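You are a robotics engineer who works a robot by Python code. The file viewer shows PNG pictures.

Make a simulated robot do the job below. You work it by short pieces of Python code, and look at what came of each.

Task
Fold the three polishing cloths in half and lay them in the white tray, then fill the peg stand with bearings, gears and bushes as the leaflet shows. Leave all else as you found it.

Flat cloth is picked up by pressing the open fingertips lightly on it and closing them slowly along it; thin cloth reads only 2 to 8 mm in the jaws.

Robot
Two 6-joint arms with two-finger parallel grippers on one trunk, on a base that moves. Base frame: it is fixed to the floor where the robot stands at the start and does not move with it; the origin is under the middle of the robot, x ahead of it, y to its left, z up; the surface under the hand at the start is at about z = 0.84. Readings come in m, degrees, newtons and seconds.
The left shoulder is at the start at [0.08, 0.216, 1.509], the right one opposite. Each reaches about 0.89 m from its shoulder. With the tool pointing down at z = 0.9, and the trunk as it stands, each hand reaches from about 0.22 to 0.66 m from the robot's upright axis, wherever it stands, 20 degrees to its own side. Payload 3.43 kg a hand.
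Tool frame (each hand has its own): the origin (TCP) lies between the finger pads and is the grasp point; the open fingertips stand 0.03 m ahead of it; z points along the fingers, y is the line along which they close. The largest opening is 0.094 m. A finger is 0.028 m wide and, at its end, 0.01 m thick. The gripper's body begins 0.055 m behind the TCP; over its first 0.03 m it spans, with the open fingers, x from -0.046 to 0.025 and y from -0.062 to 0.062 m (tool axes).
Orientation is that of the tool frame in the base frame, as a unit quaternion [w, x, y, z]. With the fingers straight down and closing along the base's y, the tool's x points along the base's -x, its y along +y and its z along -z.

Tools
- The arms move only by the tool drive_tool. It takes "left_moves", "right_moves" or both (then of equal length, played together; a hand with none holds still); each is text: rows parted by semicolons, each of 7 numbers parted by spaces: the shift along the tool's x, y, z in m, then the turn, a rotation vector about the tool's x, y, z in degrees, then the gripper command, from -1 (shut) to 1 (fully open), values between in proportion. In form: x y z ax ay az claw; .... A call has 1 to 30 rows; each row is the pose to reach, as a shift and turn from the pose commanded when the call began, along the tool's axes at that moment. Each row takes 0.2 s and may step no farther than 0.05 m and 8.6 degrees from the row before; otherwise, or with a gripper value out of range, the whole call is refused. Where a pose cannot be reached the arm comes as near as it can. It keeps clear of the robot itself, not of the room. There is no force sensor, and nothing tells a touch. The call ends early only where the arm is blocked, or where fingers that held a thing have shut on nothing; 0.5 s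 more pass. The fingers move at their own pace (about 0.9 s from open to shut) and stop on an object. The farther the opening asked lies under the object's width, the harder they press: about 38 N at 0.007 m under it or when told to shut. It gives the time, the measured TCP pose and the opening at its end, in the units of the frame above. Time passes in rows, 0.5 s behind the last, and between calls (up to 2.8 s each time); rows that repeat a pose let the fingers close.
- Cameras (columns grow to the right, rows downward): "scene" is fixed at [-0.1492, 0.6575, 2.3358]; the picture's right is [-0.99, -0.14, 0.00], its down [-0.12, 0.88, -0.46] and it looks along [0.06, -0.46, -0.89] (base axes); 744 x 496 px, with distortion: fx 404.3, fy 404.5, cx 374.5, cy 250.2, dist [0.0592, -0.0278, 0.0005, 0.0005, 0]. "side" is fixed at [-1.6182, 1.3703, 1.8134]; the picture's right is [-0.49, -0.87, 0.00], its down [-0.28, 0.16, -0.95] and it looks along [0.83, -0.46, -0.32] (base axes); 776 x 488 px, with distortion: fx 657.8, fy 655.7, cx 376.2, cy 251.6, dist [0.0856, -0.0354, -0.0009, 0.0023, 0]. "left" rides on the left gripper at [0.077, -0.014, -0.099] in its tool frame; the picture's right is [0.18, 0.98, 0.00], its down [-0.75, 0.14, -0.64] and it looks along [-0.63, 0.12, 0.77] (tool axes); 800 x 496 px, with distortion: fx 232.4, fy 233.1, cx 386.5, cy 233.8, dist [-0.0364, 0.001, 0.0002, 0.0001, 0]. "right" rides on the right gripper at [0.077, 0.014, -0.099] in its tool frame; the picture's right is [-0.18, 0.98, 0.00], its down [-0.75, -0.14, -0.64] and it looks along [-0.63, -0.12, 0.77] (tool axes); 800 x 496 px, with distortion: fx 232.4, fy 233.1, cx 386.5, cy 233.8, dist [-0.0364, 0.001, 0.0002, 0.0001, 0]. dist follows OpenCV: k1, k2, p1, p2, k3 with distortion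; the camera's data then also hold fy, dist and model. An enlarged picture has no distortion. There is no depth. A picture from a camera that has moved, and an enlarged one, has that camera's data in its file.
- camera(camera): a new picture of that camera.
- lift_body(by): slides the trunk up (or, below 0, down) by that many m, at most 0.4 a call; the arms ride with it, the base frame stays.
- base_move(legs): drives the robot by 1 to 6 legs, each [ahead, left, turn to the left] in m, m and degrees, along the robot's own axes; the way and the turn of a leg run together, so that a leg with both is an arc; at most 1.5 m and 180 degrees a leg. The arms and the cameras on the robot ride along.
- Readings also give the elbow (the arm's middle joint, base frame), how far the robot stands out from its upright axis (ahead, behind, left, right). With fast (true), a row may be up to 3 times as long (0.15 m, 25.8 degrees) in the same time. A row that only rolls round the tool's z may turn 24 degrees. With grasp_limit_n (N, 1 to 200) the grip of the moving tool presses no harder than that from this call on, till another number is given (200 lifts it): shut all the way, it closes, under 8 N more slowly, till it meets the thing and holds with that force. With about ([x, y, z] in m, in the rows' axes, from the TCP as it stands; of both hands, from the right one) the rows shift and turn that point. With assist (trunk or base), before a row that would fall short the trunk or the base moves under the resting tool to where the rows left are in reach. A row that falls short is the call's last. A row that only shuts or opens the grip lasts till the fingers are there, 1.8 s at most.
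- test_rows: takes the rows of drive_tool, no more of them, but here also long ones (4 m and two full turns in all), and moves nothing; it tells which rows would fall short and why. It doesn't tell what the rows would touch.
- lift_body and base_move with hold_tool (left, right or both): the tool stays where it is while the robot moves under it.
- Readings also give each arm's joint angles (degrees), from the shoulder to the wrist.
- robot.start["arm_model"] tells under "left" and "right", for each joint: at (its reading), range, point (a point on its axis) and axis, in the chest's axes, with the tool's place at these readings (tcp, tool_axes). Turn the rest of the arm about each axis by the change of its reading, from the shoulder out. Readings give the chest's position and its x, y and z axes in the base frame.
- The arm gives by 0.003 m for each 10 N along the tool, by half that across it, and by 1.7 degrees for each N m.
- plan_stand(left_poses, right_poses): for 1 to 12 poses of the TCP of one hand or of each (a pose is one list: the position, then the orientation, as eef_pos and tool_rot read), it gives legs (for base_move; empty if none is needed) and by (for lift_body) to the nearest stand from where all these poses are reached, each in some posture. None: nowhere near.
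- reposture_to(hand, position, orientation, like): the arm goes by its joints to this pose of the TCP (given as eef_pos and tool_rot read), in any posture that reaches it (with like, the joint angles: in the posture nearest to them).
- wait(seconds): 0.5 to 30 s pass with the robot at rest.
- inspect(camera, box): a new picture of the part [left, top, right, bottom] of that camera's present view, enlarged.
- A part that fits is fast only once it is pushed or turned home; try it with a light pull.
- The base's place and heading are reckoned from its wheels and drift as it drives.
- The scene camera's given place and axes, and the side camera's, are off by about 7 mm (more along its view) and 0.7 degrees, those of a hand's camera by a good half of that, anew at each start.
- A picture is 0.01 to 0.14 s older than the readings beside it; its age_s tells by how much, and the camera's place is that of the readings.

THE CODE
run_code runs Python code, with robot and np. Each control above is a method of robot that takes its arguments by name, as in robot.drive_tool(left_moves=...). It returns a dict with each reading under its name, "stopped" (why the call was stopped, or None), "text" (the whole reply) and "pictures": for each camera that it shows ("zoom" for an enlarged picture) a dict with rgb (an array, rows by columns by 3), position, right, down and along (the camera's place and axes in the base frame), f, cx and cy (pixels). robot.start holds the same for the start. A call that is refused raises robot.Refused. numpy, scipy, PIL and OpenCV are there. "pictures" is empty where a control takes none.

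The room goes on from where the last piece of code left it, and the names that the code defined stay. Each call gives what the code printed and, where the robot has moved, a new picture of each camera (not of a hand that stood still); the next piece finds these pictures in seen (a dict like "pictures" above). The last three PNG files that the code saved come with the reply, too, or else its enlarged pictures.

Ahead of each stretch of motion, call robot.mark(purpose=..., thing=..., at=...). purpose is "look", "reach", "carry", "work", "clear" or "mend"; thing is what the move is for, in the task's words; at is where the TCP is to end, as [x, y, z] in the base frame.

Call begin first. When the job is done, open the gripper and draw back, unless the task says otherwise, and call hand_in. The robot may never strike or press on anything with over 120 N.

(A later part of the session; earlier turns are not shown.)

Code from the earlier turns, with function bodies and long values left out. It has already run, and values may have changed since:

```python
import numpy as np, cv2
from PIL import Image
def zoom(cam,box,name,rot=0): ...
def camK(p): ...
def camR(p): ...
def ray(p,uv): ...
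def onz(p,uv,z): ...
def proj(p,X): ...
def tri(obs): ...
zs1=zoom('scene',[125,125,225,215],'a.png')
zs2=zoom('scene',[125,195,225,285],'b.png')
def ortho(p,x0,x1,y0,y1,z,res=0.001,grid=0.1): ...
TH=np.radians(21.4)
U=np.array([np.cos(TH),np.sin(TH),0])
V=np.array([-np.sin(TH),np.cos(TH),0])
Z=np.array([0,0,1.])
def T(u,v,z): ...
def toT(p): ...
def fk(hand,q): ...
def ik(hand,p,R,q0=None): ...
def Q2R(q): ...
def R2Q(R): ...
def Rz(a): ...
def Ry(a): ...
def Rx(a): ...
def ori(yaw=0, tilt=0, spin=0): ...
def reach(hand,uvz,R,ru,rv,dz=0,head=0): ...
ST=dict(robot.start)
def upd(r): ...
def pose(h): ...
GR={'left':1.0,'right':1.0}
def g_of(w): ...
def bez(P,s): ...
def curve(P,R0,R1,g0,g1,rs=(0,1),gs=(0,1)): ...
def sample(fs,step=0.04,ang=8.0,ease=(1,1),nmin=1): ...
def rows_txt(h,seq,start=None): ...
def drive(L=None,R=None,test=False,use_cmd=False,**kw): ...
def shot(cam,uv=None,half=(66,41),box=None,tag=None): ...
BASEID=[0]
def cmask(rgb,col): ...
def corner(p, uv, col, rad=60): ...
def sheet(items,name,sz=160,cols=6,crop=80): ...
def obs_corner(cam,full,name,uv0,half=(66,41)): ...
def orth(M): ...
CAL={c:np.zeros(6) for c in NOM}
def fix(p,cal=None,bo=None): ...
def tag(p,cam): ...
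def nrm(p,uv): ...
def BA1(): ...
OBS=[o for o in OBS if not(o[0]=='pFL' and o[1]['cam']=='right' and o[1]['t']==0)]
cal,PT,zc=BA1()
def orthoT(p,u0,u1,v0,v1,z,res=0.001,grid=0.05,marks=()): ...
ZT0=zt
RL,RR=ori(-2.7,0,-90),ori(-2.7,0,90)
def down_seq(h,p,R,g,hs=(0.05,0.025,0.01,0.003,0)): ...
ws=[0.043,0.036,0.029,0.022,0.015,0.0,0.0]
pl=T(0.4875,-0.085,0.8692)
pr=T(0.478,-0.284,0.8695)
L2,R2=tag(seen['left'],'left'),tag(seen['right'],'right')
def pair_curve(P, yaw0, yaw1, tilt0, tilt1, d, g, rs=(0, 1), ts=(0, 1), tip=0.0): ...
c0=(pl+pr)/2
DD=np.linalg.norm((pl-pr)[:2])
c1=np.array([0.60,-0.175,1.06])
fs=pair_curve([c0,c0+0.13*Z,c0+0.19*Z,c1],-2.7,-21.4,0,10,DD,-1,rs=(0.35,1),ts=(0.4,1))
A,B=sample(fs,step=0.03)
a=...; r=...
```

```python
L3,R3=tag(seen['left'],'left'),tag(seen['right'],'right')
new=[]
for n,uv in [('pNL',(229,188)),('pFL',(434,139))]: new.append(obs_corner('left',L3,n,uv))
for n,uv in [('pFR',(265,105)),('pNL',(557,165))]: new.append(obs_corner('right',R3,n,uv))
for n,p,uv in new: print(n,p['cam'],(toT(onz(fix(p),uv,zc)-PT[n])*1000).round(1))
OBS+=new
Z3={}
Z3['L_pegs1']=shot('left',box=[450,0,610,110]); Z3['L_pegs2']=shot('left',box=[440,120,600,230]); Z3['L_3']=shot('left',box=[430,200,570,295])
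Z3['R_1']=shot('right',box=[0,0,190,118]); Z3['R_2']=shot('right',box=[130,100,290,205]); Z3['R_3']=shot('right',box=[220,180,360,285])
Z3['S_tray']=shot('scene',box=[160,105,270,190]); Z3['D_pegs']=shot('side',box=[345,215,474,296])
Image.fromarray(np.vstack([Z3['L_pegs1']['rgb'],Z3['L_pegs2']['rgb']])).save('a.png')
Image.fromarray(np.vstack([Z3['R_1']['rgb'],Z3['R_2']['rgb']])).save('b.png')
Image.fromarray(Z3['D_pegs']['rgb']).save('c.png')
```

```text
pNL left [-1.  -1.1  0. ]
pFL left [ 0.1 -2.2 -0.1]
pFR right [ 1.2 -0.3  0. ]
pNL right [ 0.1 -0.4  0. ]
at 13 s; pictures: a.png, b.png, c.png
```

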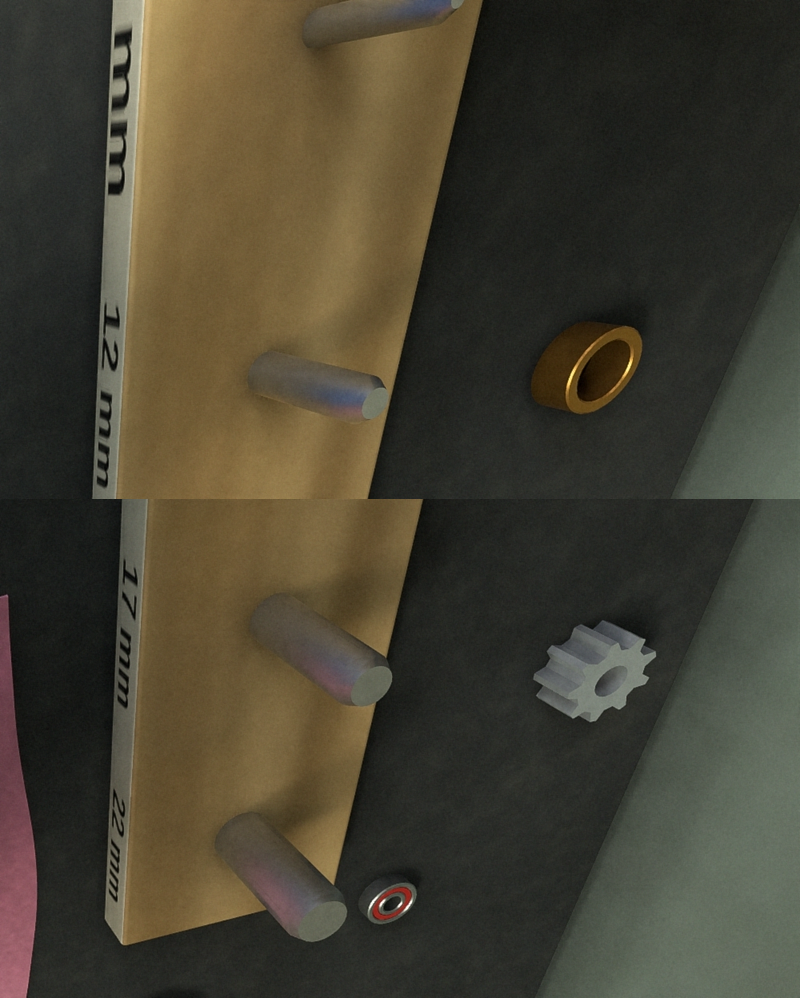

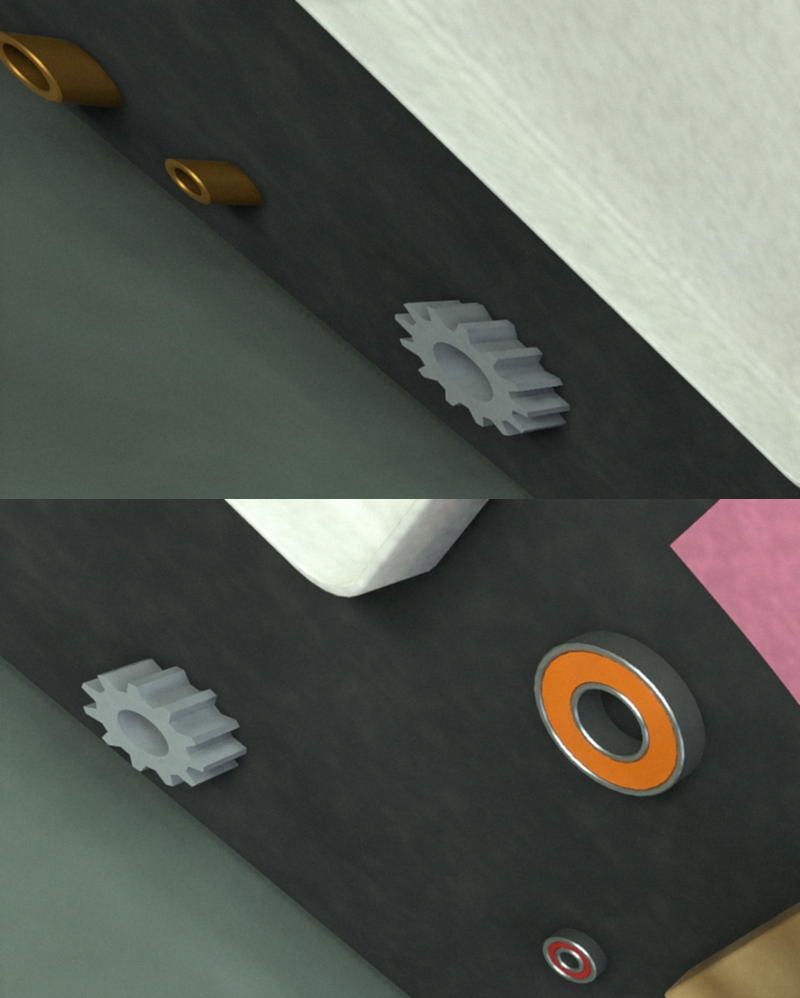

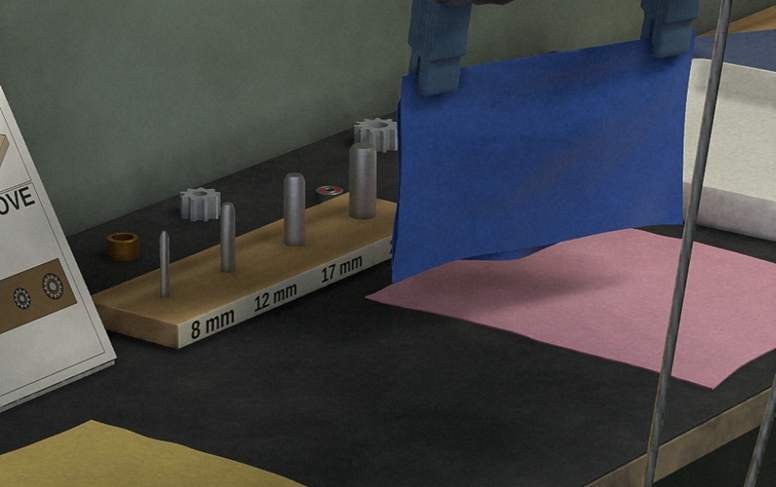

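```python
cal,PT,zc=BA1(); CAL.update(cal)
X,e=tri([(fix(Z3['R_2']),(345,95)),(fix(dict(zs1,cam='scene')),(359,291))]); print('tray rim FL corner',toT(X),e)
Image.fromarray(orthoT(fix(Z3['S_tray']),0.32,0.76,-0.98,-0.58,X[2],0.0008)).save('a.png')
for n,a,b in [('p22',(Z3['L_pegs2'],(323,421)),(344,66)),('p17',(Z3['L_pegs2'],(372,186)),(343,163)),('p12',(Z3['L_pegs1'],(375,404)),(346,260))]:
    X,e=tri([(fix(a[0]),a[1]),(fix(dict(zs2,cam='scene')),b)]); print(n,toT(X).round(4),e)
```

```text
yFL left 0.0 0.3 | yFR left 0.0 0.4 | bFL left 0.0 0.3 | bFR left 0.0 0.2 | pFL left 0.0 0.3 | pNL right 0.0 0.5 | pNR right 0.0 0.2 | bNR right 0.0 0.3 | bFL right 0.0 0.3 | yFR right 0.0 0.4 | yFL scene 0.0 0.7 | yNL scene 0.0 0.2 | bFR scene 0.0 0.3 | pFL scene 0.0 0.1 | pFR scene 0.0 0.1 | yFR scene 0.0 0.6 | bNL side 0.0 0.7 | bFR side 0.0 0.2 | yFL side 0.0 0.4 | yFR side 0.0 0.1 | yNL side 0.0 0.2 | pFR side 0.0 0.5 | pNR side 0.0 0.4 | pNL side 0.0 0.5 | yNR left 3.5 0.0 | yFR left 3.5 0.1 | bNL left 3.5 0.1 | bFL left 3.5 0.1 | pFL right 3.5 0.5 | pNL right 3.5 0.3 | bFR right 3.5 0.2 | bNR right 3.5 0.3 | bFL scene 3.5 0.3 | pNL left 12.2 0.5 | pFL left 12.2 0.6 | pFR right 12.2 0.3 | pNL right 12.2 0.3 | 
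zc 0.8406253195936233 0.0024061426045641106
left [ 1.7 -1.1 -3.9] [-0.    0.37 -0.3 ] sd [1.7 1.4 2.5]
right [ 1.9 -2.   1.1] [ 0.13  0.12 -0.03] sd [1.4 1.2 2.4]
scene [ 1.  -0.2  0.3] [ 0.06 -0.21 -0.08] sd [6.2 5.4 5.9]
side [ 1.1 -2.5 -0.2] [ 0.29 -0.49 -0.09] sd [5.9 5.3 5.5]
tray rim FL corner [ 0.71318696 -0.63257673  0.87338565] [np.float64(0.0020503369033816306), np.float64(0.002050336903381553)]
p22 [ 0.7086 -0.4416  0.9214] [np.float64(6.232958261828285e-05), np.float64(6.232958261838026e-05)]
p17 [ 0.7144 -0.3627  0.9119] [np.float64(0.0003489717912058166), np.float64(0.00034897179120600214)]
p12 [ 0.7159 -0.2829  0.907 ] [np.float64(0.0010263201237381346), np.float64(0.0010263201237381877)]
at 13 s; pictures: a.png
```

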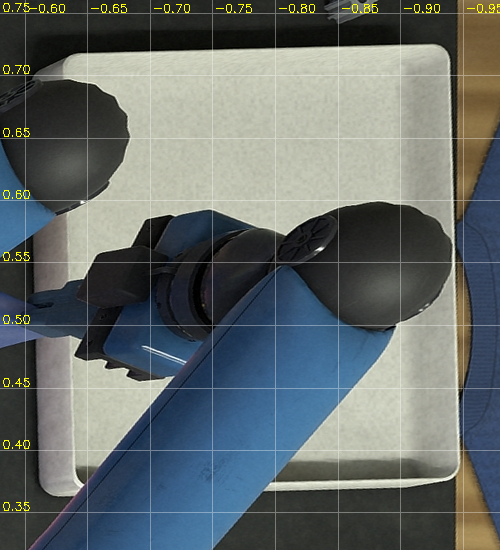

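```python
def base_now():
    ax=np.array(ST['chest axes'][0]); c=np.array(ST['chest position'])
    return c[0],c[1],np.degrees(np.arctan2(ax[1],ax[0]))
def leg_to(x,y,h):
    x0,y0,h0=base_now(); th=np.radians(h-h0)
    d=(Rz(-(h0+(h-h0)/2))@np.array([x-x0,y-y0,0]))[:2]
    k=1 if abs(th)<1e-6 else th/(2*np.sin(th/2))
    return [float(d[0]*k),float(d[1]*k),float(h-h0)]
def base_go(u,v,head=0,**kw):
    p=T(u,v,0); lg=leg_to(p[0],p[1],np.degrees(TH)+head); print('leg',np.round(lg,4))
    r=upd(robot.base_move(legs=[lg],**kw)); BASEID[0]+=1; print(r['text'])
    print('base T',toT(np.array(ST['chest position'])).round(4),base_now()[2]-np.degrees(TH))
    return r
robot.mark(purpose='carry',thing='blue polishing cloth',at=[float(x) for x in T(0.64,-0.687,1.06)])
r=base_go(0.04,-0.612)
```

```text
leg [ 0.1536 -0.5977 21.4   ]
t: 17.0
left_eef_pos: [0.854, -0.4087, 1.061]
left_tool_rot: [0.05, 0.56, 0.824, 0.072]
left_width: 0.0024
left_joint angles: [-31.0, 36.3, 0.0, 64.8, -5.1, -92.3, -59.8]
left_elbow: [0.505, -0.37, 1.239]
right_eef_pos: [0.9298, -0.5927, 1.0589]
right_tool_rot: [-0.071, 0.825, -0.559, 0.048]
right_width: 0.0024
right_joint angles: [6.9, 23.3, 0.0, 86.2, 1.1, -99.8, -96.5]
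right_elbow: [0.595, -0.685, 1.19]
trunk travel left (down, up): [-0.84, 0.0]
robot x, y, heading: [0.2676, -0.5608, 21.9]
stands out: [0.64, 0.34, 0.36, 0.38]
chest position: [0.2707, -0.562, 1.5084]
chest axes: [[0.9281, 0.3723, -0.0006], [-0.3723, 0.9281, 0.001], [0.0009, -0.0007, 1.0]]
base T [ 0.047  -0.622   1.5084] 0.4577998102772334
at 17 s; pictures: scene, right, left, side
```

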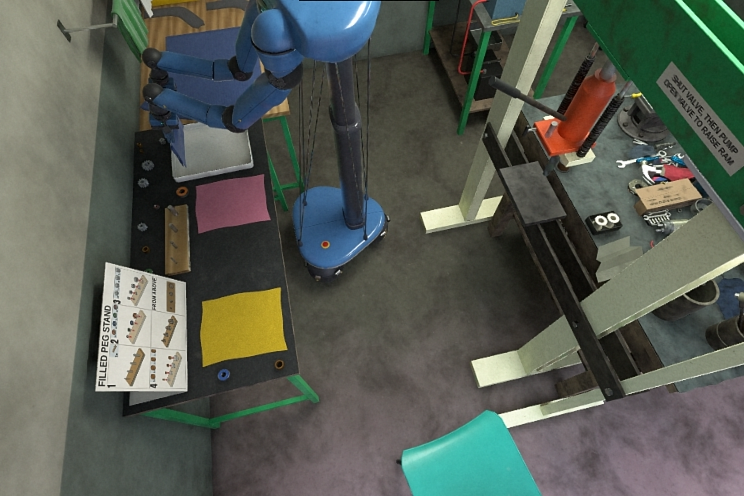

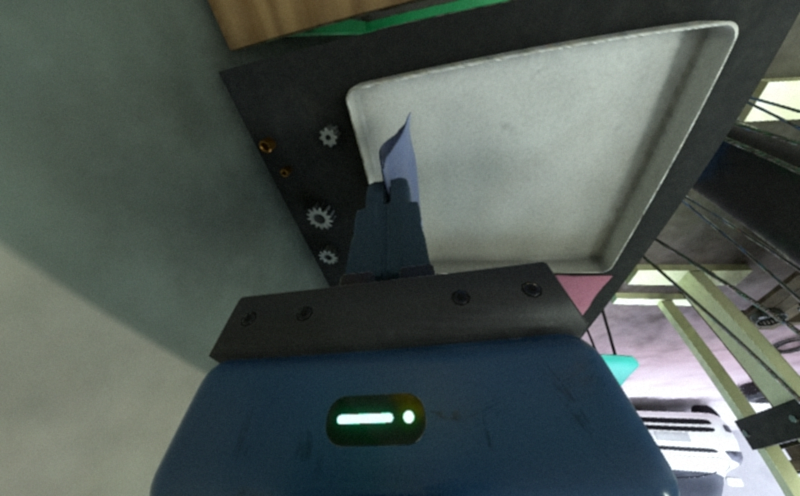

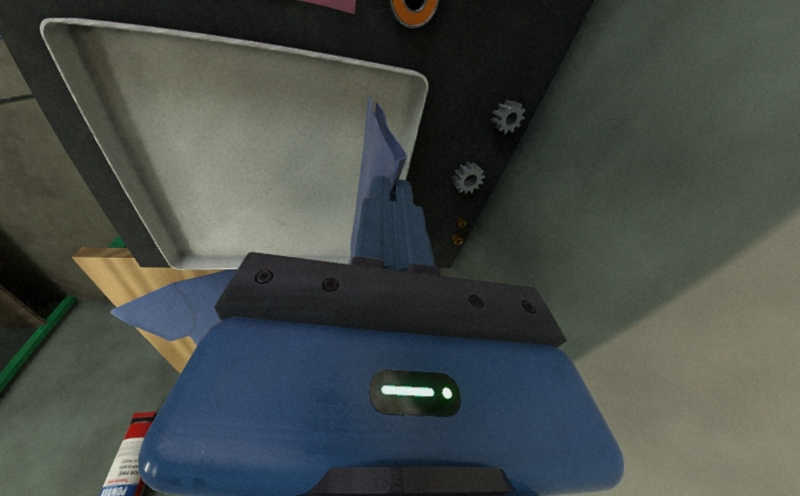

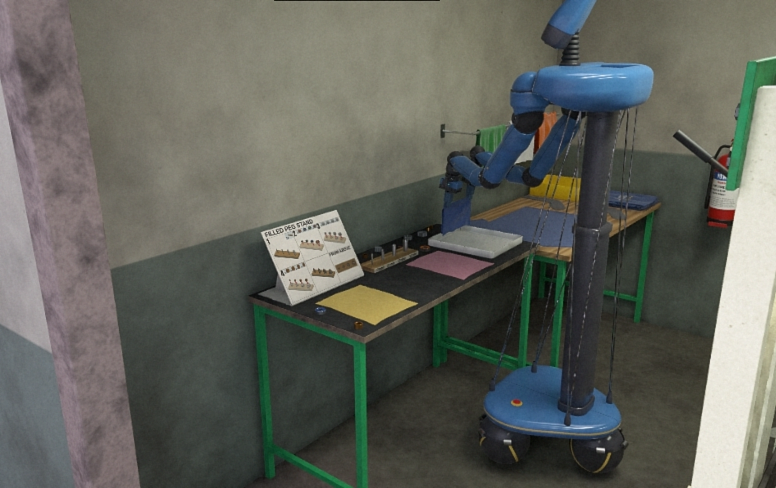

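```python
L4,R4=tag(seen['left'],'left'),tag(seen['right'],'right')
print(toT(pose('left')[0]),toT(pose('right')[0]))
print('pFR',toT(onz(fix(L4),(355,13),zc)-PT['pFR']))
a=orthoT(fix(L4),0.32,0.90,-0.98,-0.56,0.875,0.001)
b=orthoT(fix(R4),0.32,0.90,-0.98,-0.56,0.875,0.001)
Image.fromarray(np.hstack([a,b])).save('a.png')
Z4={}
Z4['L_g']=shot('left',box=[420,90,600,200]); Z4['L_b']=shot('left',box=[410,190,540,270]); Z4['R_a']=shot('right',box=[230,110,370,197]); Z4['R_b']=shot('right',box=[260,190,400,277])
Image.fromarray(np.vstack([Z4['R_a']['rgb'],Z4['R_b']['rgb']])).save('b.png')
ZS_A=shot('scene',box=[125,125,225,187]);ZS_B=shot('scene',box=[125,180,225,242]);ZS_C=shot('scene',box=[125,225,225,287]);ZS_D=shot('side',box=[350,215,479,296])
Image.fromarray(ZS_D['rgb']).save('c.png')
```

```text
[ 0.64599652 -0.69212729  1.061     ] [ 0.64943323 -0.89109922  1.0589    ]
pFR [ 1.46128789e-03 -1.02397204e-03  2.90224899e-05]
at 17 s; pictures: a.png, b.png, c.png
```

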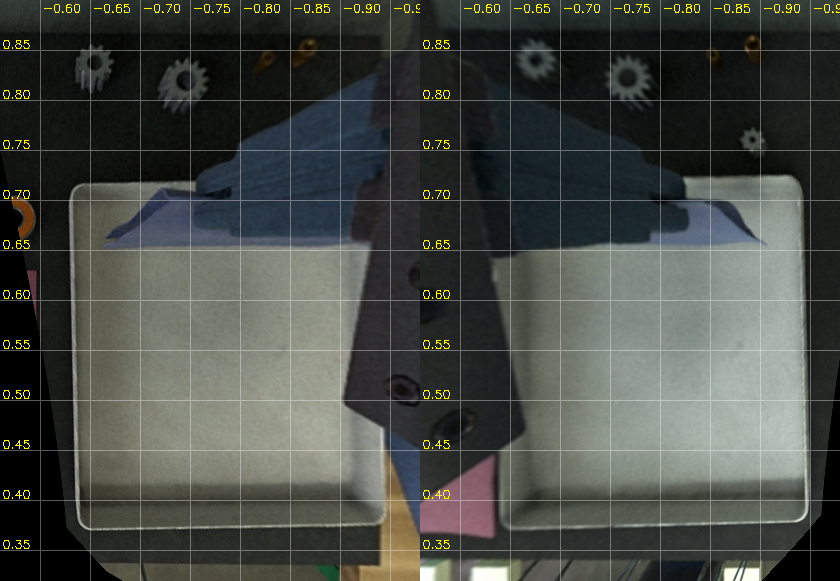

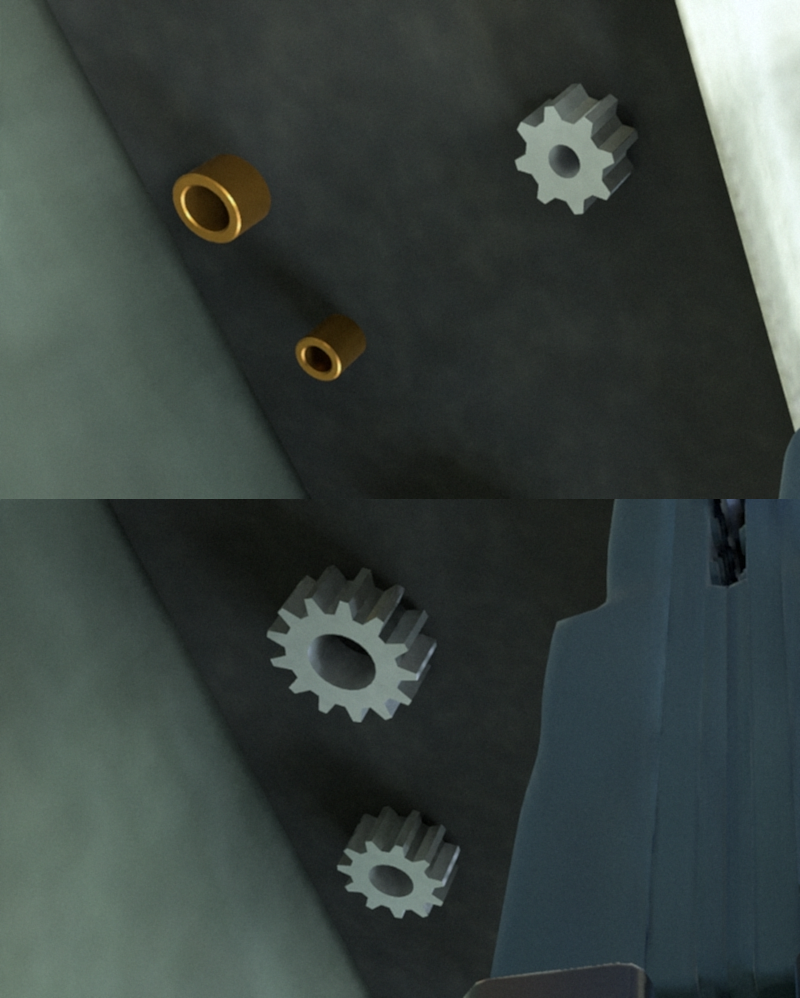

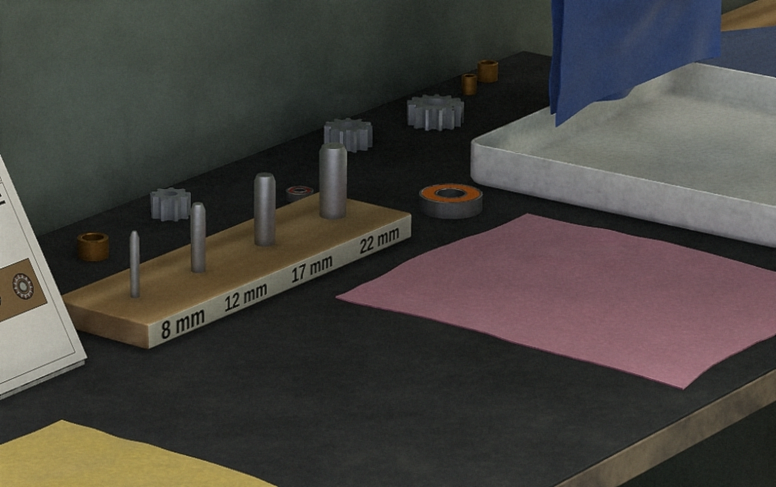

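```python
def pair_state():
    (a,Ra),(b,Rb)=pose('left'),pose('right')
    ta,tb=a+0.03*Ra[:,2],b+0.03*Rb[:,2]; d=toT(ta-tb)
    return (ta+tb)/2,np.degrees(np.arctan2(-d[0],d[1])),np.linalg.norm(d[:2])
c0,y0,d0=pair_state(); print(toT(c0),y0,d0)
P=[c0,T(0.650,-0.787,0.965),T(0.555,-0.788,0.885),T(0.495,-0.7895,0.859)]
fs=pair_curve(P,y0,1.4,10,35,DD,-1,rs=(0,0.4),ts=(0.2,1),tip=0.03)
A,B=sample(fs,step=0.02); print(len(A))
r=drive(A,B,test=True)
if 'every row' in r['text']:
    robot.mark(purpose='carry',thing='blue polishing cloth',at=[float(x) for x in A[-1][0]])
    r=drive(A,B)
    a=shot('side',box=[410,200,540,281]); Image.fromarray(a['rgb']).save('a.png')
    a=shot('scene',box=[150,100,274,182]); Image.fromarray(a['rgb']).save('b.png')
```

```text
[ 0.6528951  -0.79161184  1.03040071] 0.9563416387738859 0.1989276405019441
14
every row is in reach
left T [ 0.4749 -0.6895  0.8833] err mm [-0.4  0.8 -0.3] ang 0.22 w 0.0024 q [-51.5, 4.7, 0.0, 73.9, -31.8, -59.7, -26.0]
right T [ 0.48   -0.8882  0.8842] err mm [-0.2  1.3  0.6] ang 0.13 w 0.0024 q [13.8, -15.8, 0.0, 94.8, 11.8, -45.5, -110.6]
t 20.6 stopped None chest z 1.5084
at 21 s; pictures: scene, right, left, side, a.png, b.png
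```

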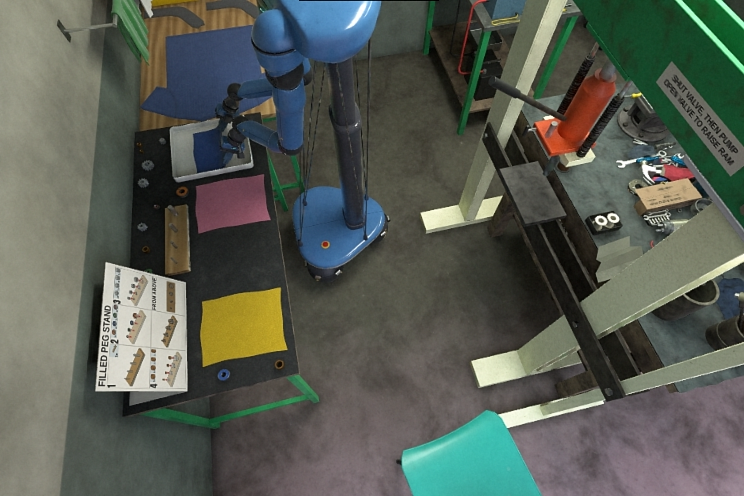

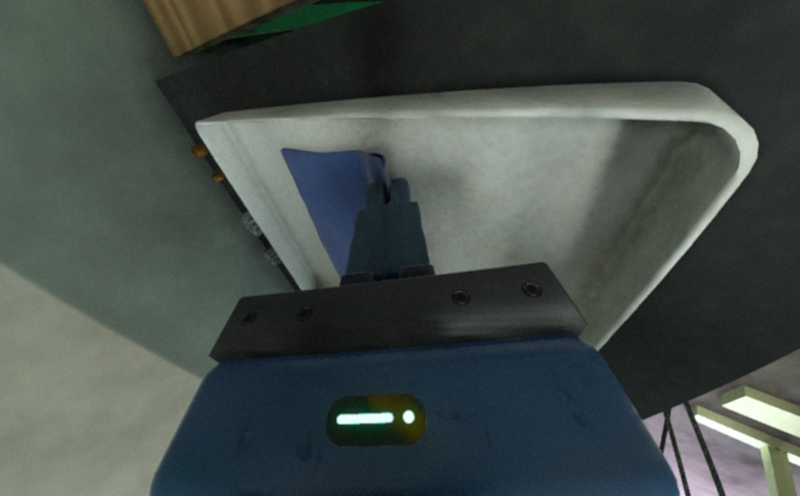

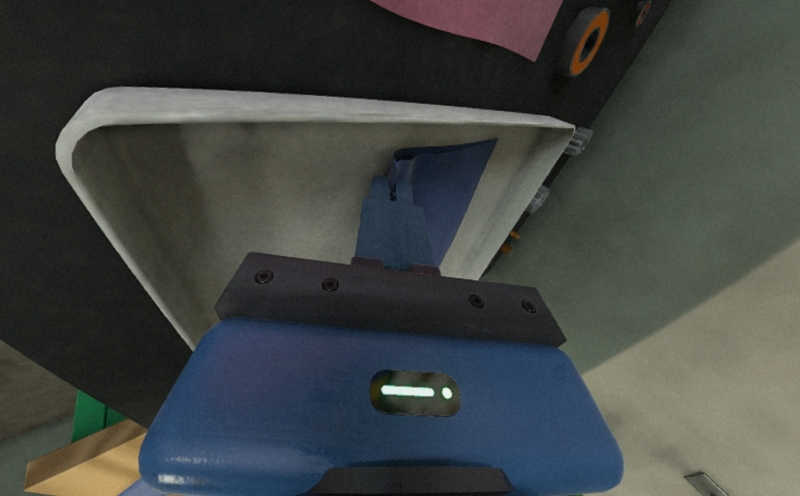

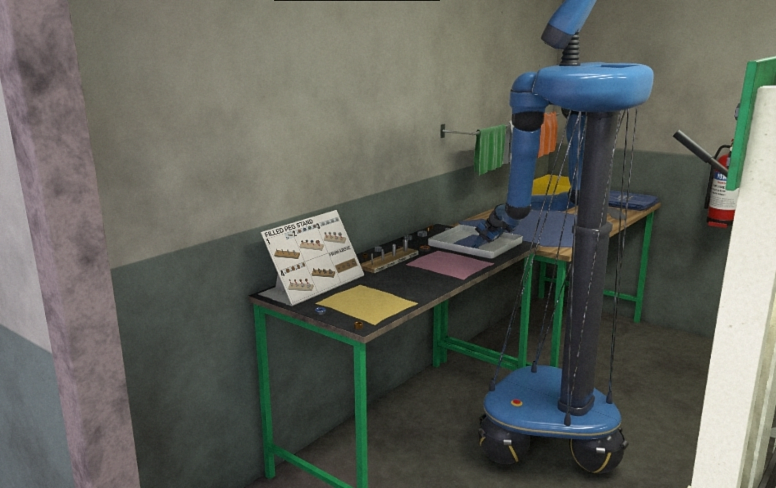

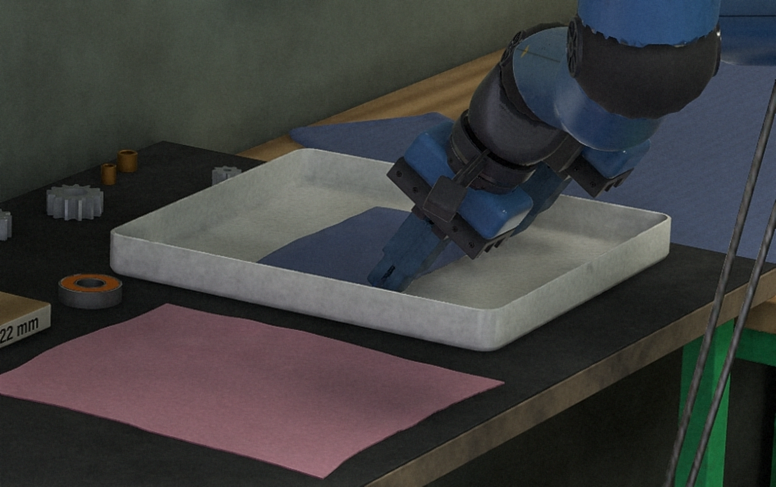

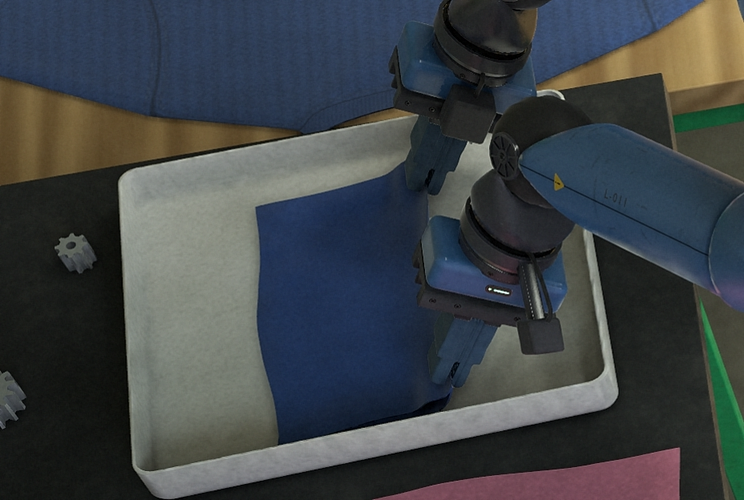

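```python
a=shot('left',box=[360,115,510,208]); b=shot('right',box=[270,120,420,213])
Image.fromarray(np.vstack([a['rgb'],b['rgb']])).save('a.png')
print(toT(onz(fix(tag(seen['left'],'left')),(497,139),0.846)),toT(onz(fix(tag(seen['right'],'right')),(281,149),0.846)))
```

```text
[ 0.61981478 -0.65451904  0.846     ] [ 0.62830955 -0.90590642  0.846     ]
at 21 s; pictures: a.png
```

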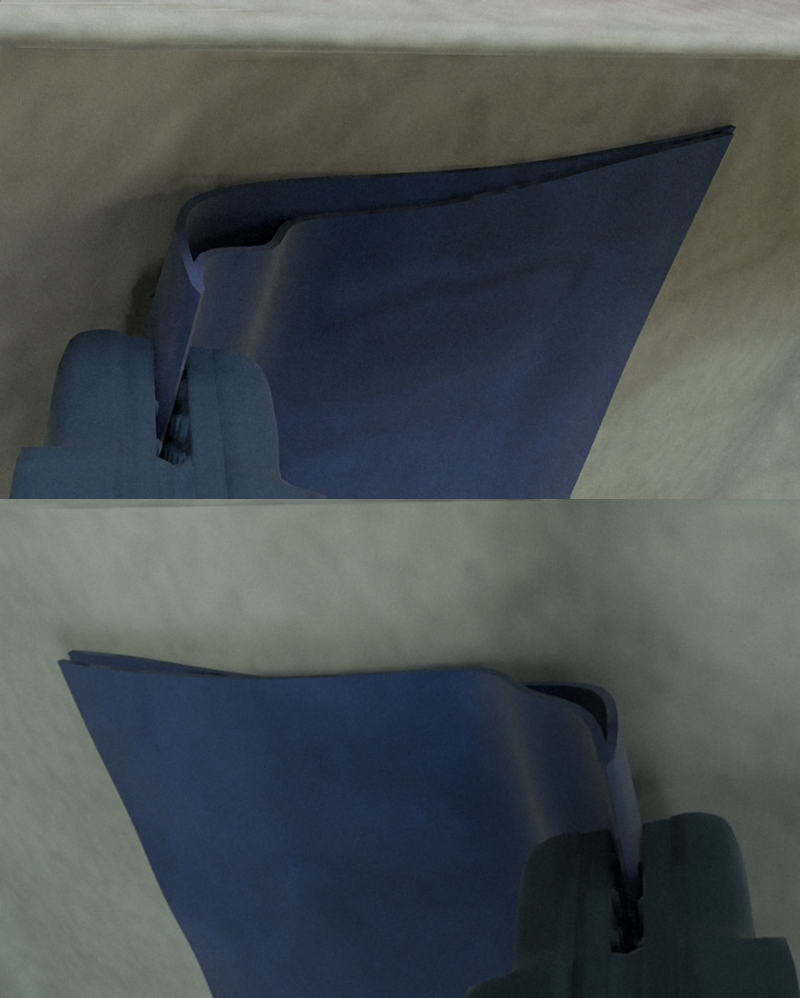

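```python
def release_rows(c,yaw,tilt=35):
    out=[[],[]]
    for du,dz,w,tl in [(0,0,0.018,tilt),(-0.010,0.001,0.018,tilt),(-0.024,0.003,0.018,tilt),(-0.038,0.010,0.018,tilt),(-0.047,0.028,0.024,tilt-2),(-0.050,0.050,0.032,tilt-8)]:
        for i,sg in enumerate((1,-1)):
            R=ori(yaw,tl,-90*sg)
            out[i].append((c+du*(Rz(yaw)@U)+dz*Z+sg*DD/2*(Rz(yaw)@V)-0.03*R[:,2],R,g_of(w)))
    return out
A,B=release_rows(P[-1],1.4)
robot.mark(purpose='clear',thing='blue polishing cloth',at=[float(x) for x in A[-1][0]])
r=drive(A,B,use_cmd=True)
a=shot('scene',box=[150,100,274,182]); Image.fromarray(a['rgb']).save('b.png')
a=shot('left',box=[330,70,570,219]); b=shot('right',box=[230,80,470,229])
Image.fromarray(np.vstack([a['rgb'],b['rgb']])).save('a.png')
```

```text
left T [ 0.4287 -0.6911  0.9359] err mm [-0.3  0.4  0.2] ang 0.11 w 0.0322 q [-54.3, 0.4, 0.0, 91.2, -22.6, -76.4, -32.3]
right T [ 0.4332 -0.8893  0.9365] err mm [-0.6  1.4  0.8] ang 0.13 w 0.0325 q [15.3, -21.4, 0.0, 111.1, 8.2, -63.8, -108.3]
t 23.1 stopped None chest z 1.5084
at 23 s; pictures: scene, right, left, side, b.png, a.png
```

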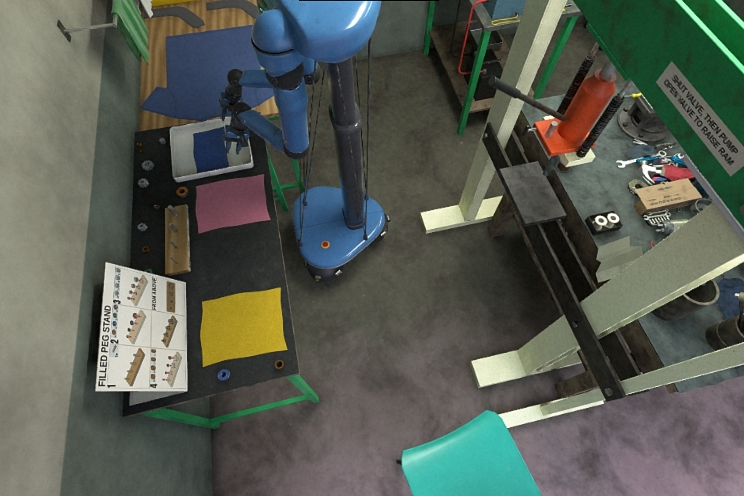

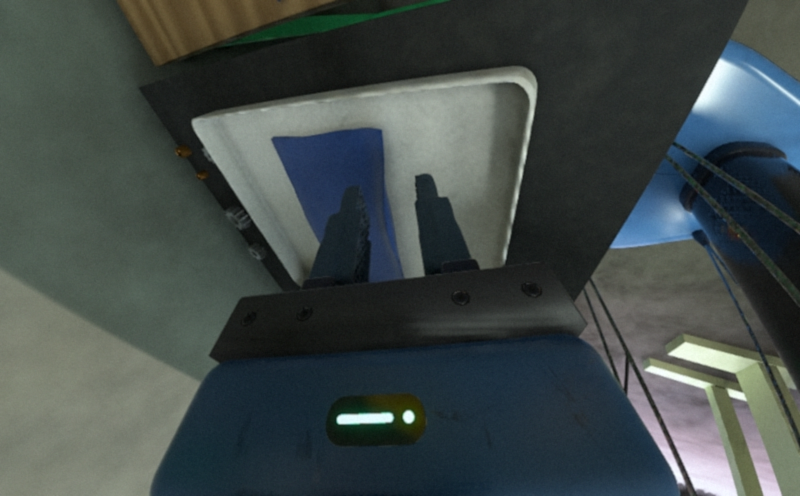

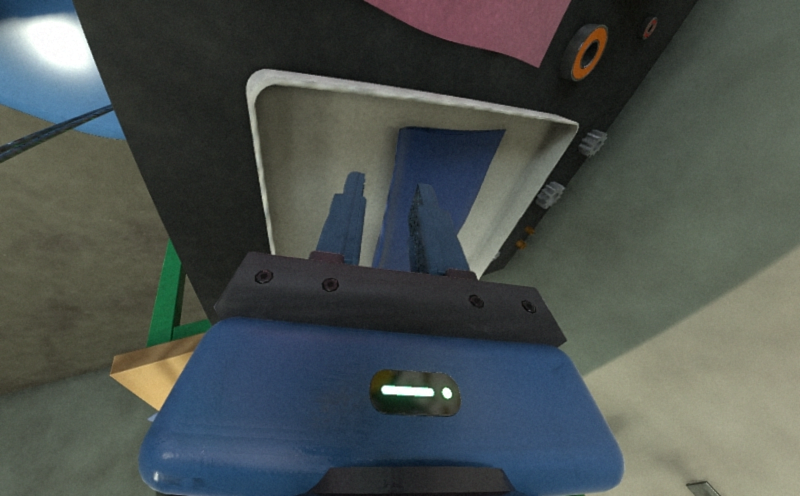

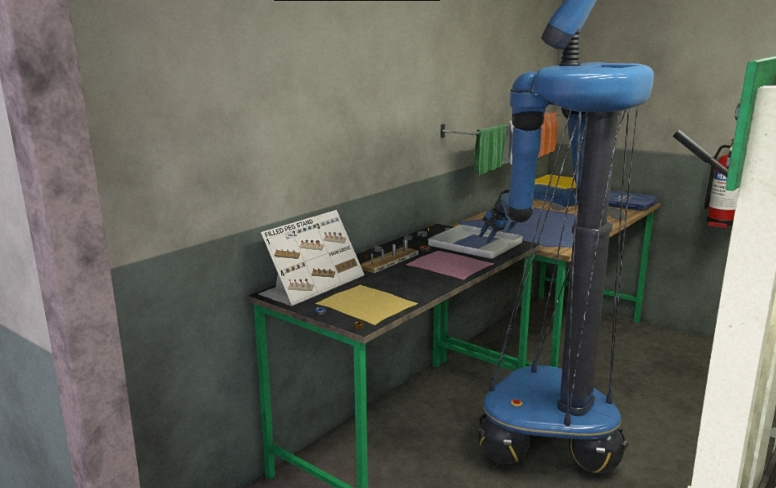

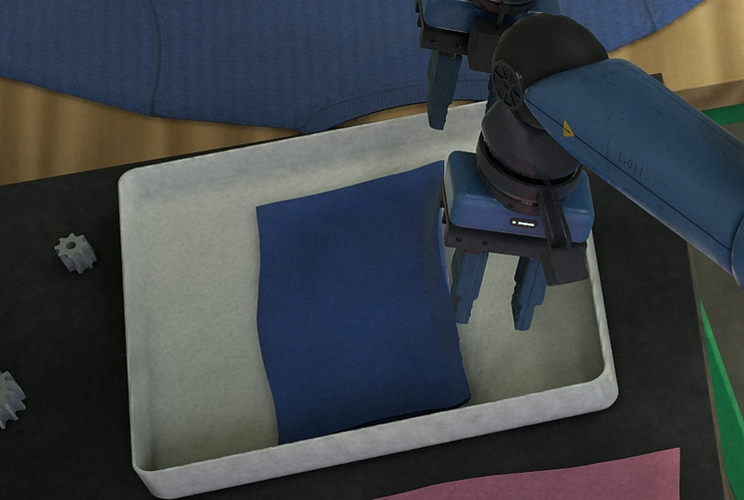

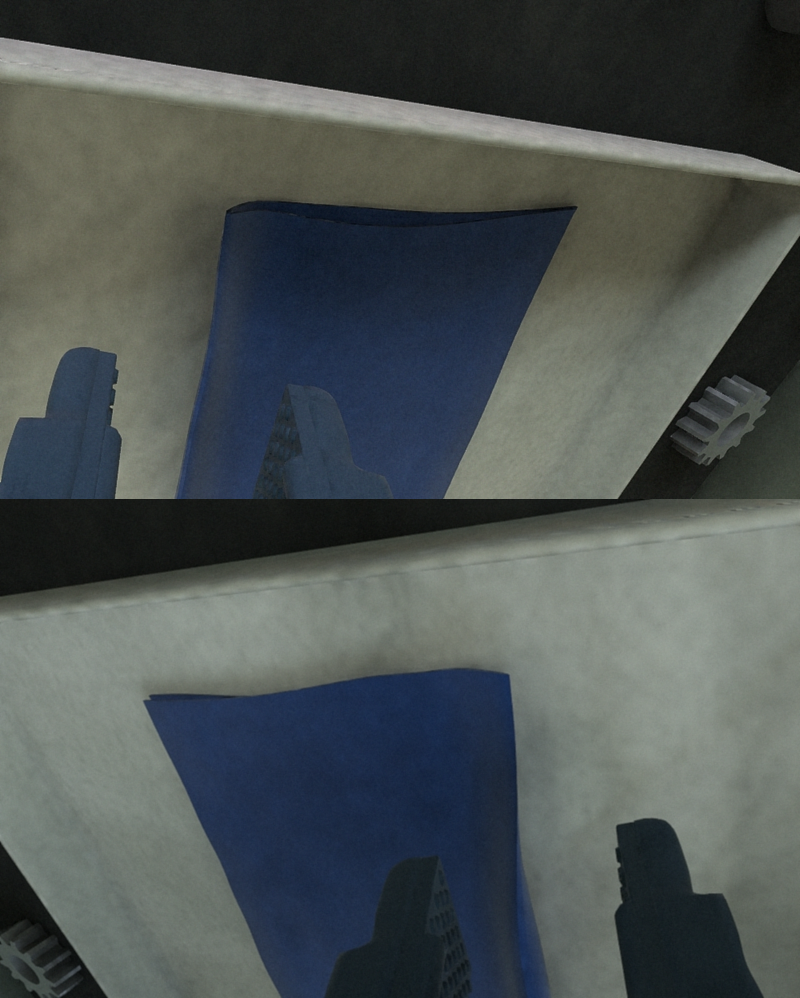

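```python
pl=T(0.483,-0.367,0.935); pr=T(0.483,-0.566,0.935)
(p0,Rl),(p1,Rr)=pose('left'),pose('right')
fl=curve([p0,p0+0.045*Z+0.03*V,pl+0.05*Z,pl],Rl,ori(0,0,-90),GR['left'],g_of(0.05))
fr=curve([p1,p1+0.045*Z+0.03*V,pr+0.05*Z,pr],Rr,ori(0,0,90),GR['right'],g_of(0.05))
A,B=sample([fl,fr]); print(len(A))
r=drive(A,B,test=True)
if 'every row' in r['text']:
    robot.mark(purpose='reach',thing='pink polishing cloth',at=[float(x) for x in T(0.483,-0.367,0.871)])
    r=drive(A,B)
    L5,R5=tag(robot.camera(camera='left')['pictures']['left'],'left'),tag(robot.camera(camera='right')['pictures']['right'],'right')
    a=orthoT(fix(L5),0.3,0.68,-0.47,-0.28,0.8406,0.0007)
    b=orthoT(fix(R5),0.3,0.68,-0.65,-0.47,0.8406,0.0007)
    Image.fromarray(np.hstack([a,b])).save('a.png')
```

```text
10
every row is in reach
left T [ 0.4831 -0.3664  0.9348] err mm [ 0.1  0.6 -0.2] ang 0.23 w 0.0483 q [5.6, 0.7, 0.0, 94.8, 0.0, -95.6, -95.8]
right T [ 0.4839 -0.5665  0.934 ] err mm [ 0.9 -0.5 -1. ] ang 0.26 w 0.0483 q [-36.7, 14.6, 0.0, 77.0, -0.2, -91.5, -52.8]
t 25.5 stopped None chest z 1.5084
at 25 s; pictures: scene, right, left, side, a.png
```

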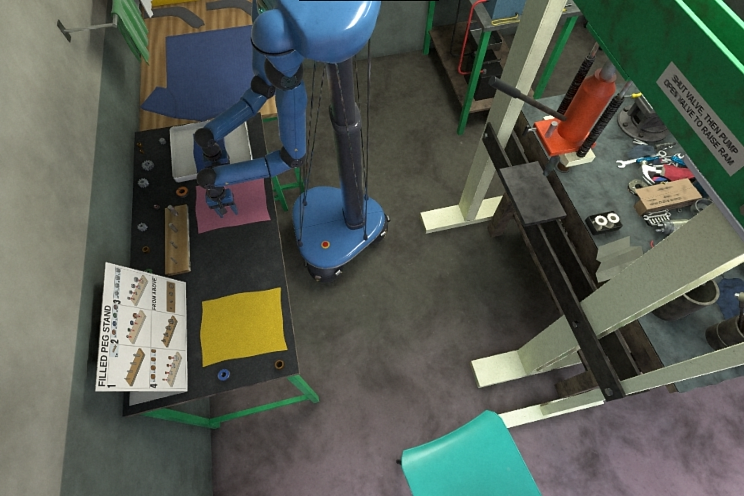

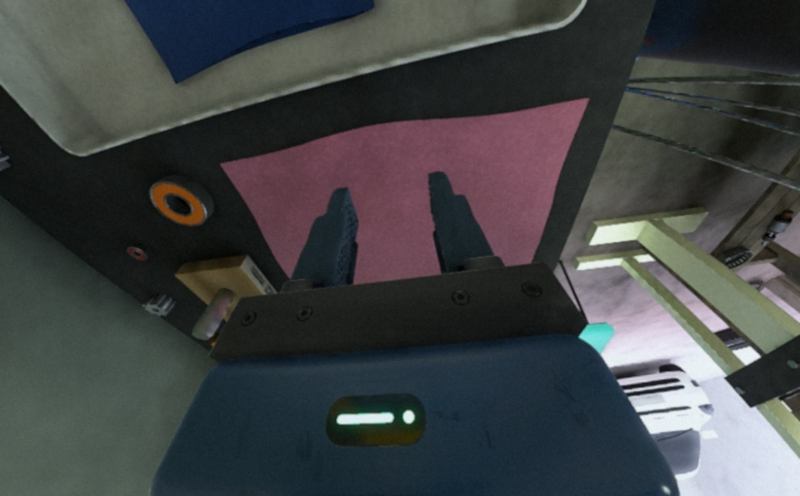

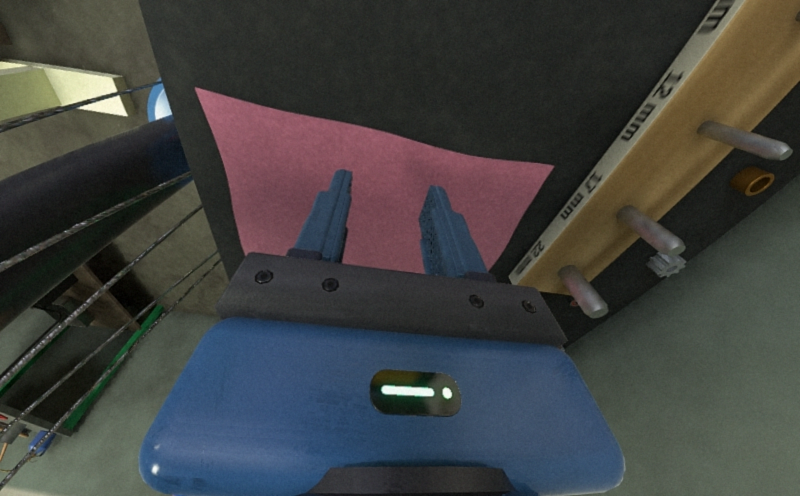

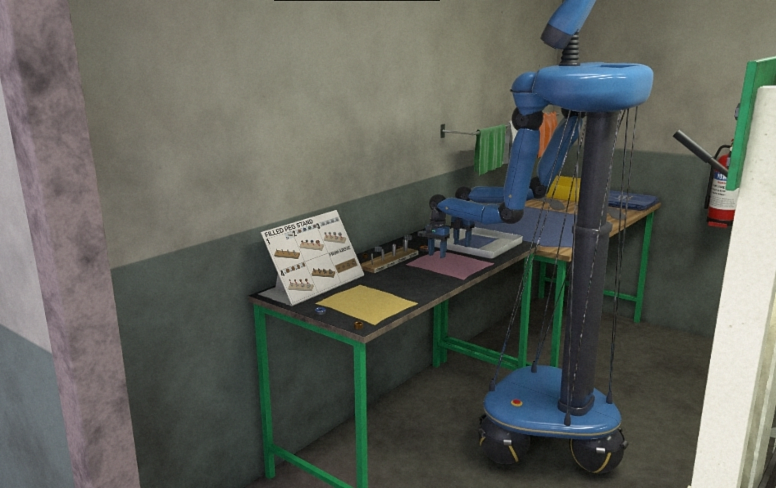

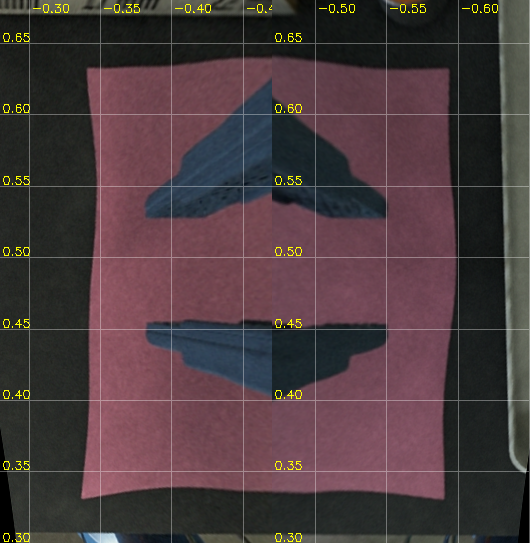

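```python
new=[]
for n,uv in [('pNL',(194,87)),('pFL',(554,165))]: new.append(obs_corner('left',L5,n,uv))
for n,uv in [('pFR',(219,164)),('pNR',(589,98))]: new.append(obs_corner('right',R5,n,uv))
for n,p,uv in new: print(n,p['cam'],(toT(onz(fix(p),uv,zc)-PT[n])*1000).round(1))
OBS1=list(new)
Z5={'p12':shot('left',(733,140)),'p17':shot('left',(655,232)),'p22':shot('left',(585,292)),'brg22':shot('right',(175,215))}
pl=T(0.483,-0.368,0.8693); pr=T(0.482,-0.567,0.8693); RL,RR=ori(-0.2,0,-90),ori(-0.2,0,90); g=g_of(0.05)
hs=(0.045,0.022,0.008,0.002,0)
r=drive(down_seq('left',pl,RL,g,hs),down_seq('right',pr,RR,g,hs))
dz=[pose('left')[0][2]-pl[2],pose('right')[0][2]-pr[2]]
if min(dz)>0.0012 and max(dz)<0.004:
    robot.mark(purpose='work',thing='pink polishing cloth',at=[float(x) for x in T(0.483,-0.368,0.871)])
    r=drive([(pl,RL,g_of(w)) for w in ws[:-1]],[(pr,RR,g_of(w)) for w in ws[:-1]],use_cmd=True)
```

```text
pNL left [ 2.9  0.1 -0. ]
pFL left [ 2.9 -0.4 -0.1]
pFR right [ 0.9 -1.   0. ]
pNR right [ 1.8 -1.  -0. ]
left T [ 0.4831 -0.3684  0.8713] err mm [ 0.1 -0.4  2. ] ang 0.16 w 0.0483 q [5.2, 2.0, 0.0, 81.7, -0.1, -83.6, -95.9]
right T [ 0.4818 -0.5663  0.8719] err mm [-0.2  0.7  2.6] ang 0.19 w 0.0483 q [-36.7, 16.9, 0.0, 62.3, 0.1, -79.3, -52.8]
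t 26.8 stopped None chest z 1.5086
left T [ 0.483  -0.3684  0.8713] err mm [-0.  -0.4  2. ] ang 0.60 w 0.0024 q [5.1, 1.6, 0.0, 82.2, -0.2, -83.3, -95.7]
right T [ 0.4821 -0.5665  0.872 ] err mm [0.1 0.5 2.7] ang 0.26 w 0.0024 q [-36.7, 16.7, 0.0, 62.7, 0.1, -79.2, -52.7]
t 30.0 stopped None chest z 1.5084
at 30 s; pictures: scene, right, left, side, 119_zoom.png, 120_zoom.png, 121_zoom.png
```

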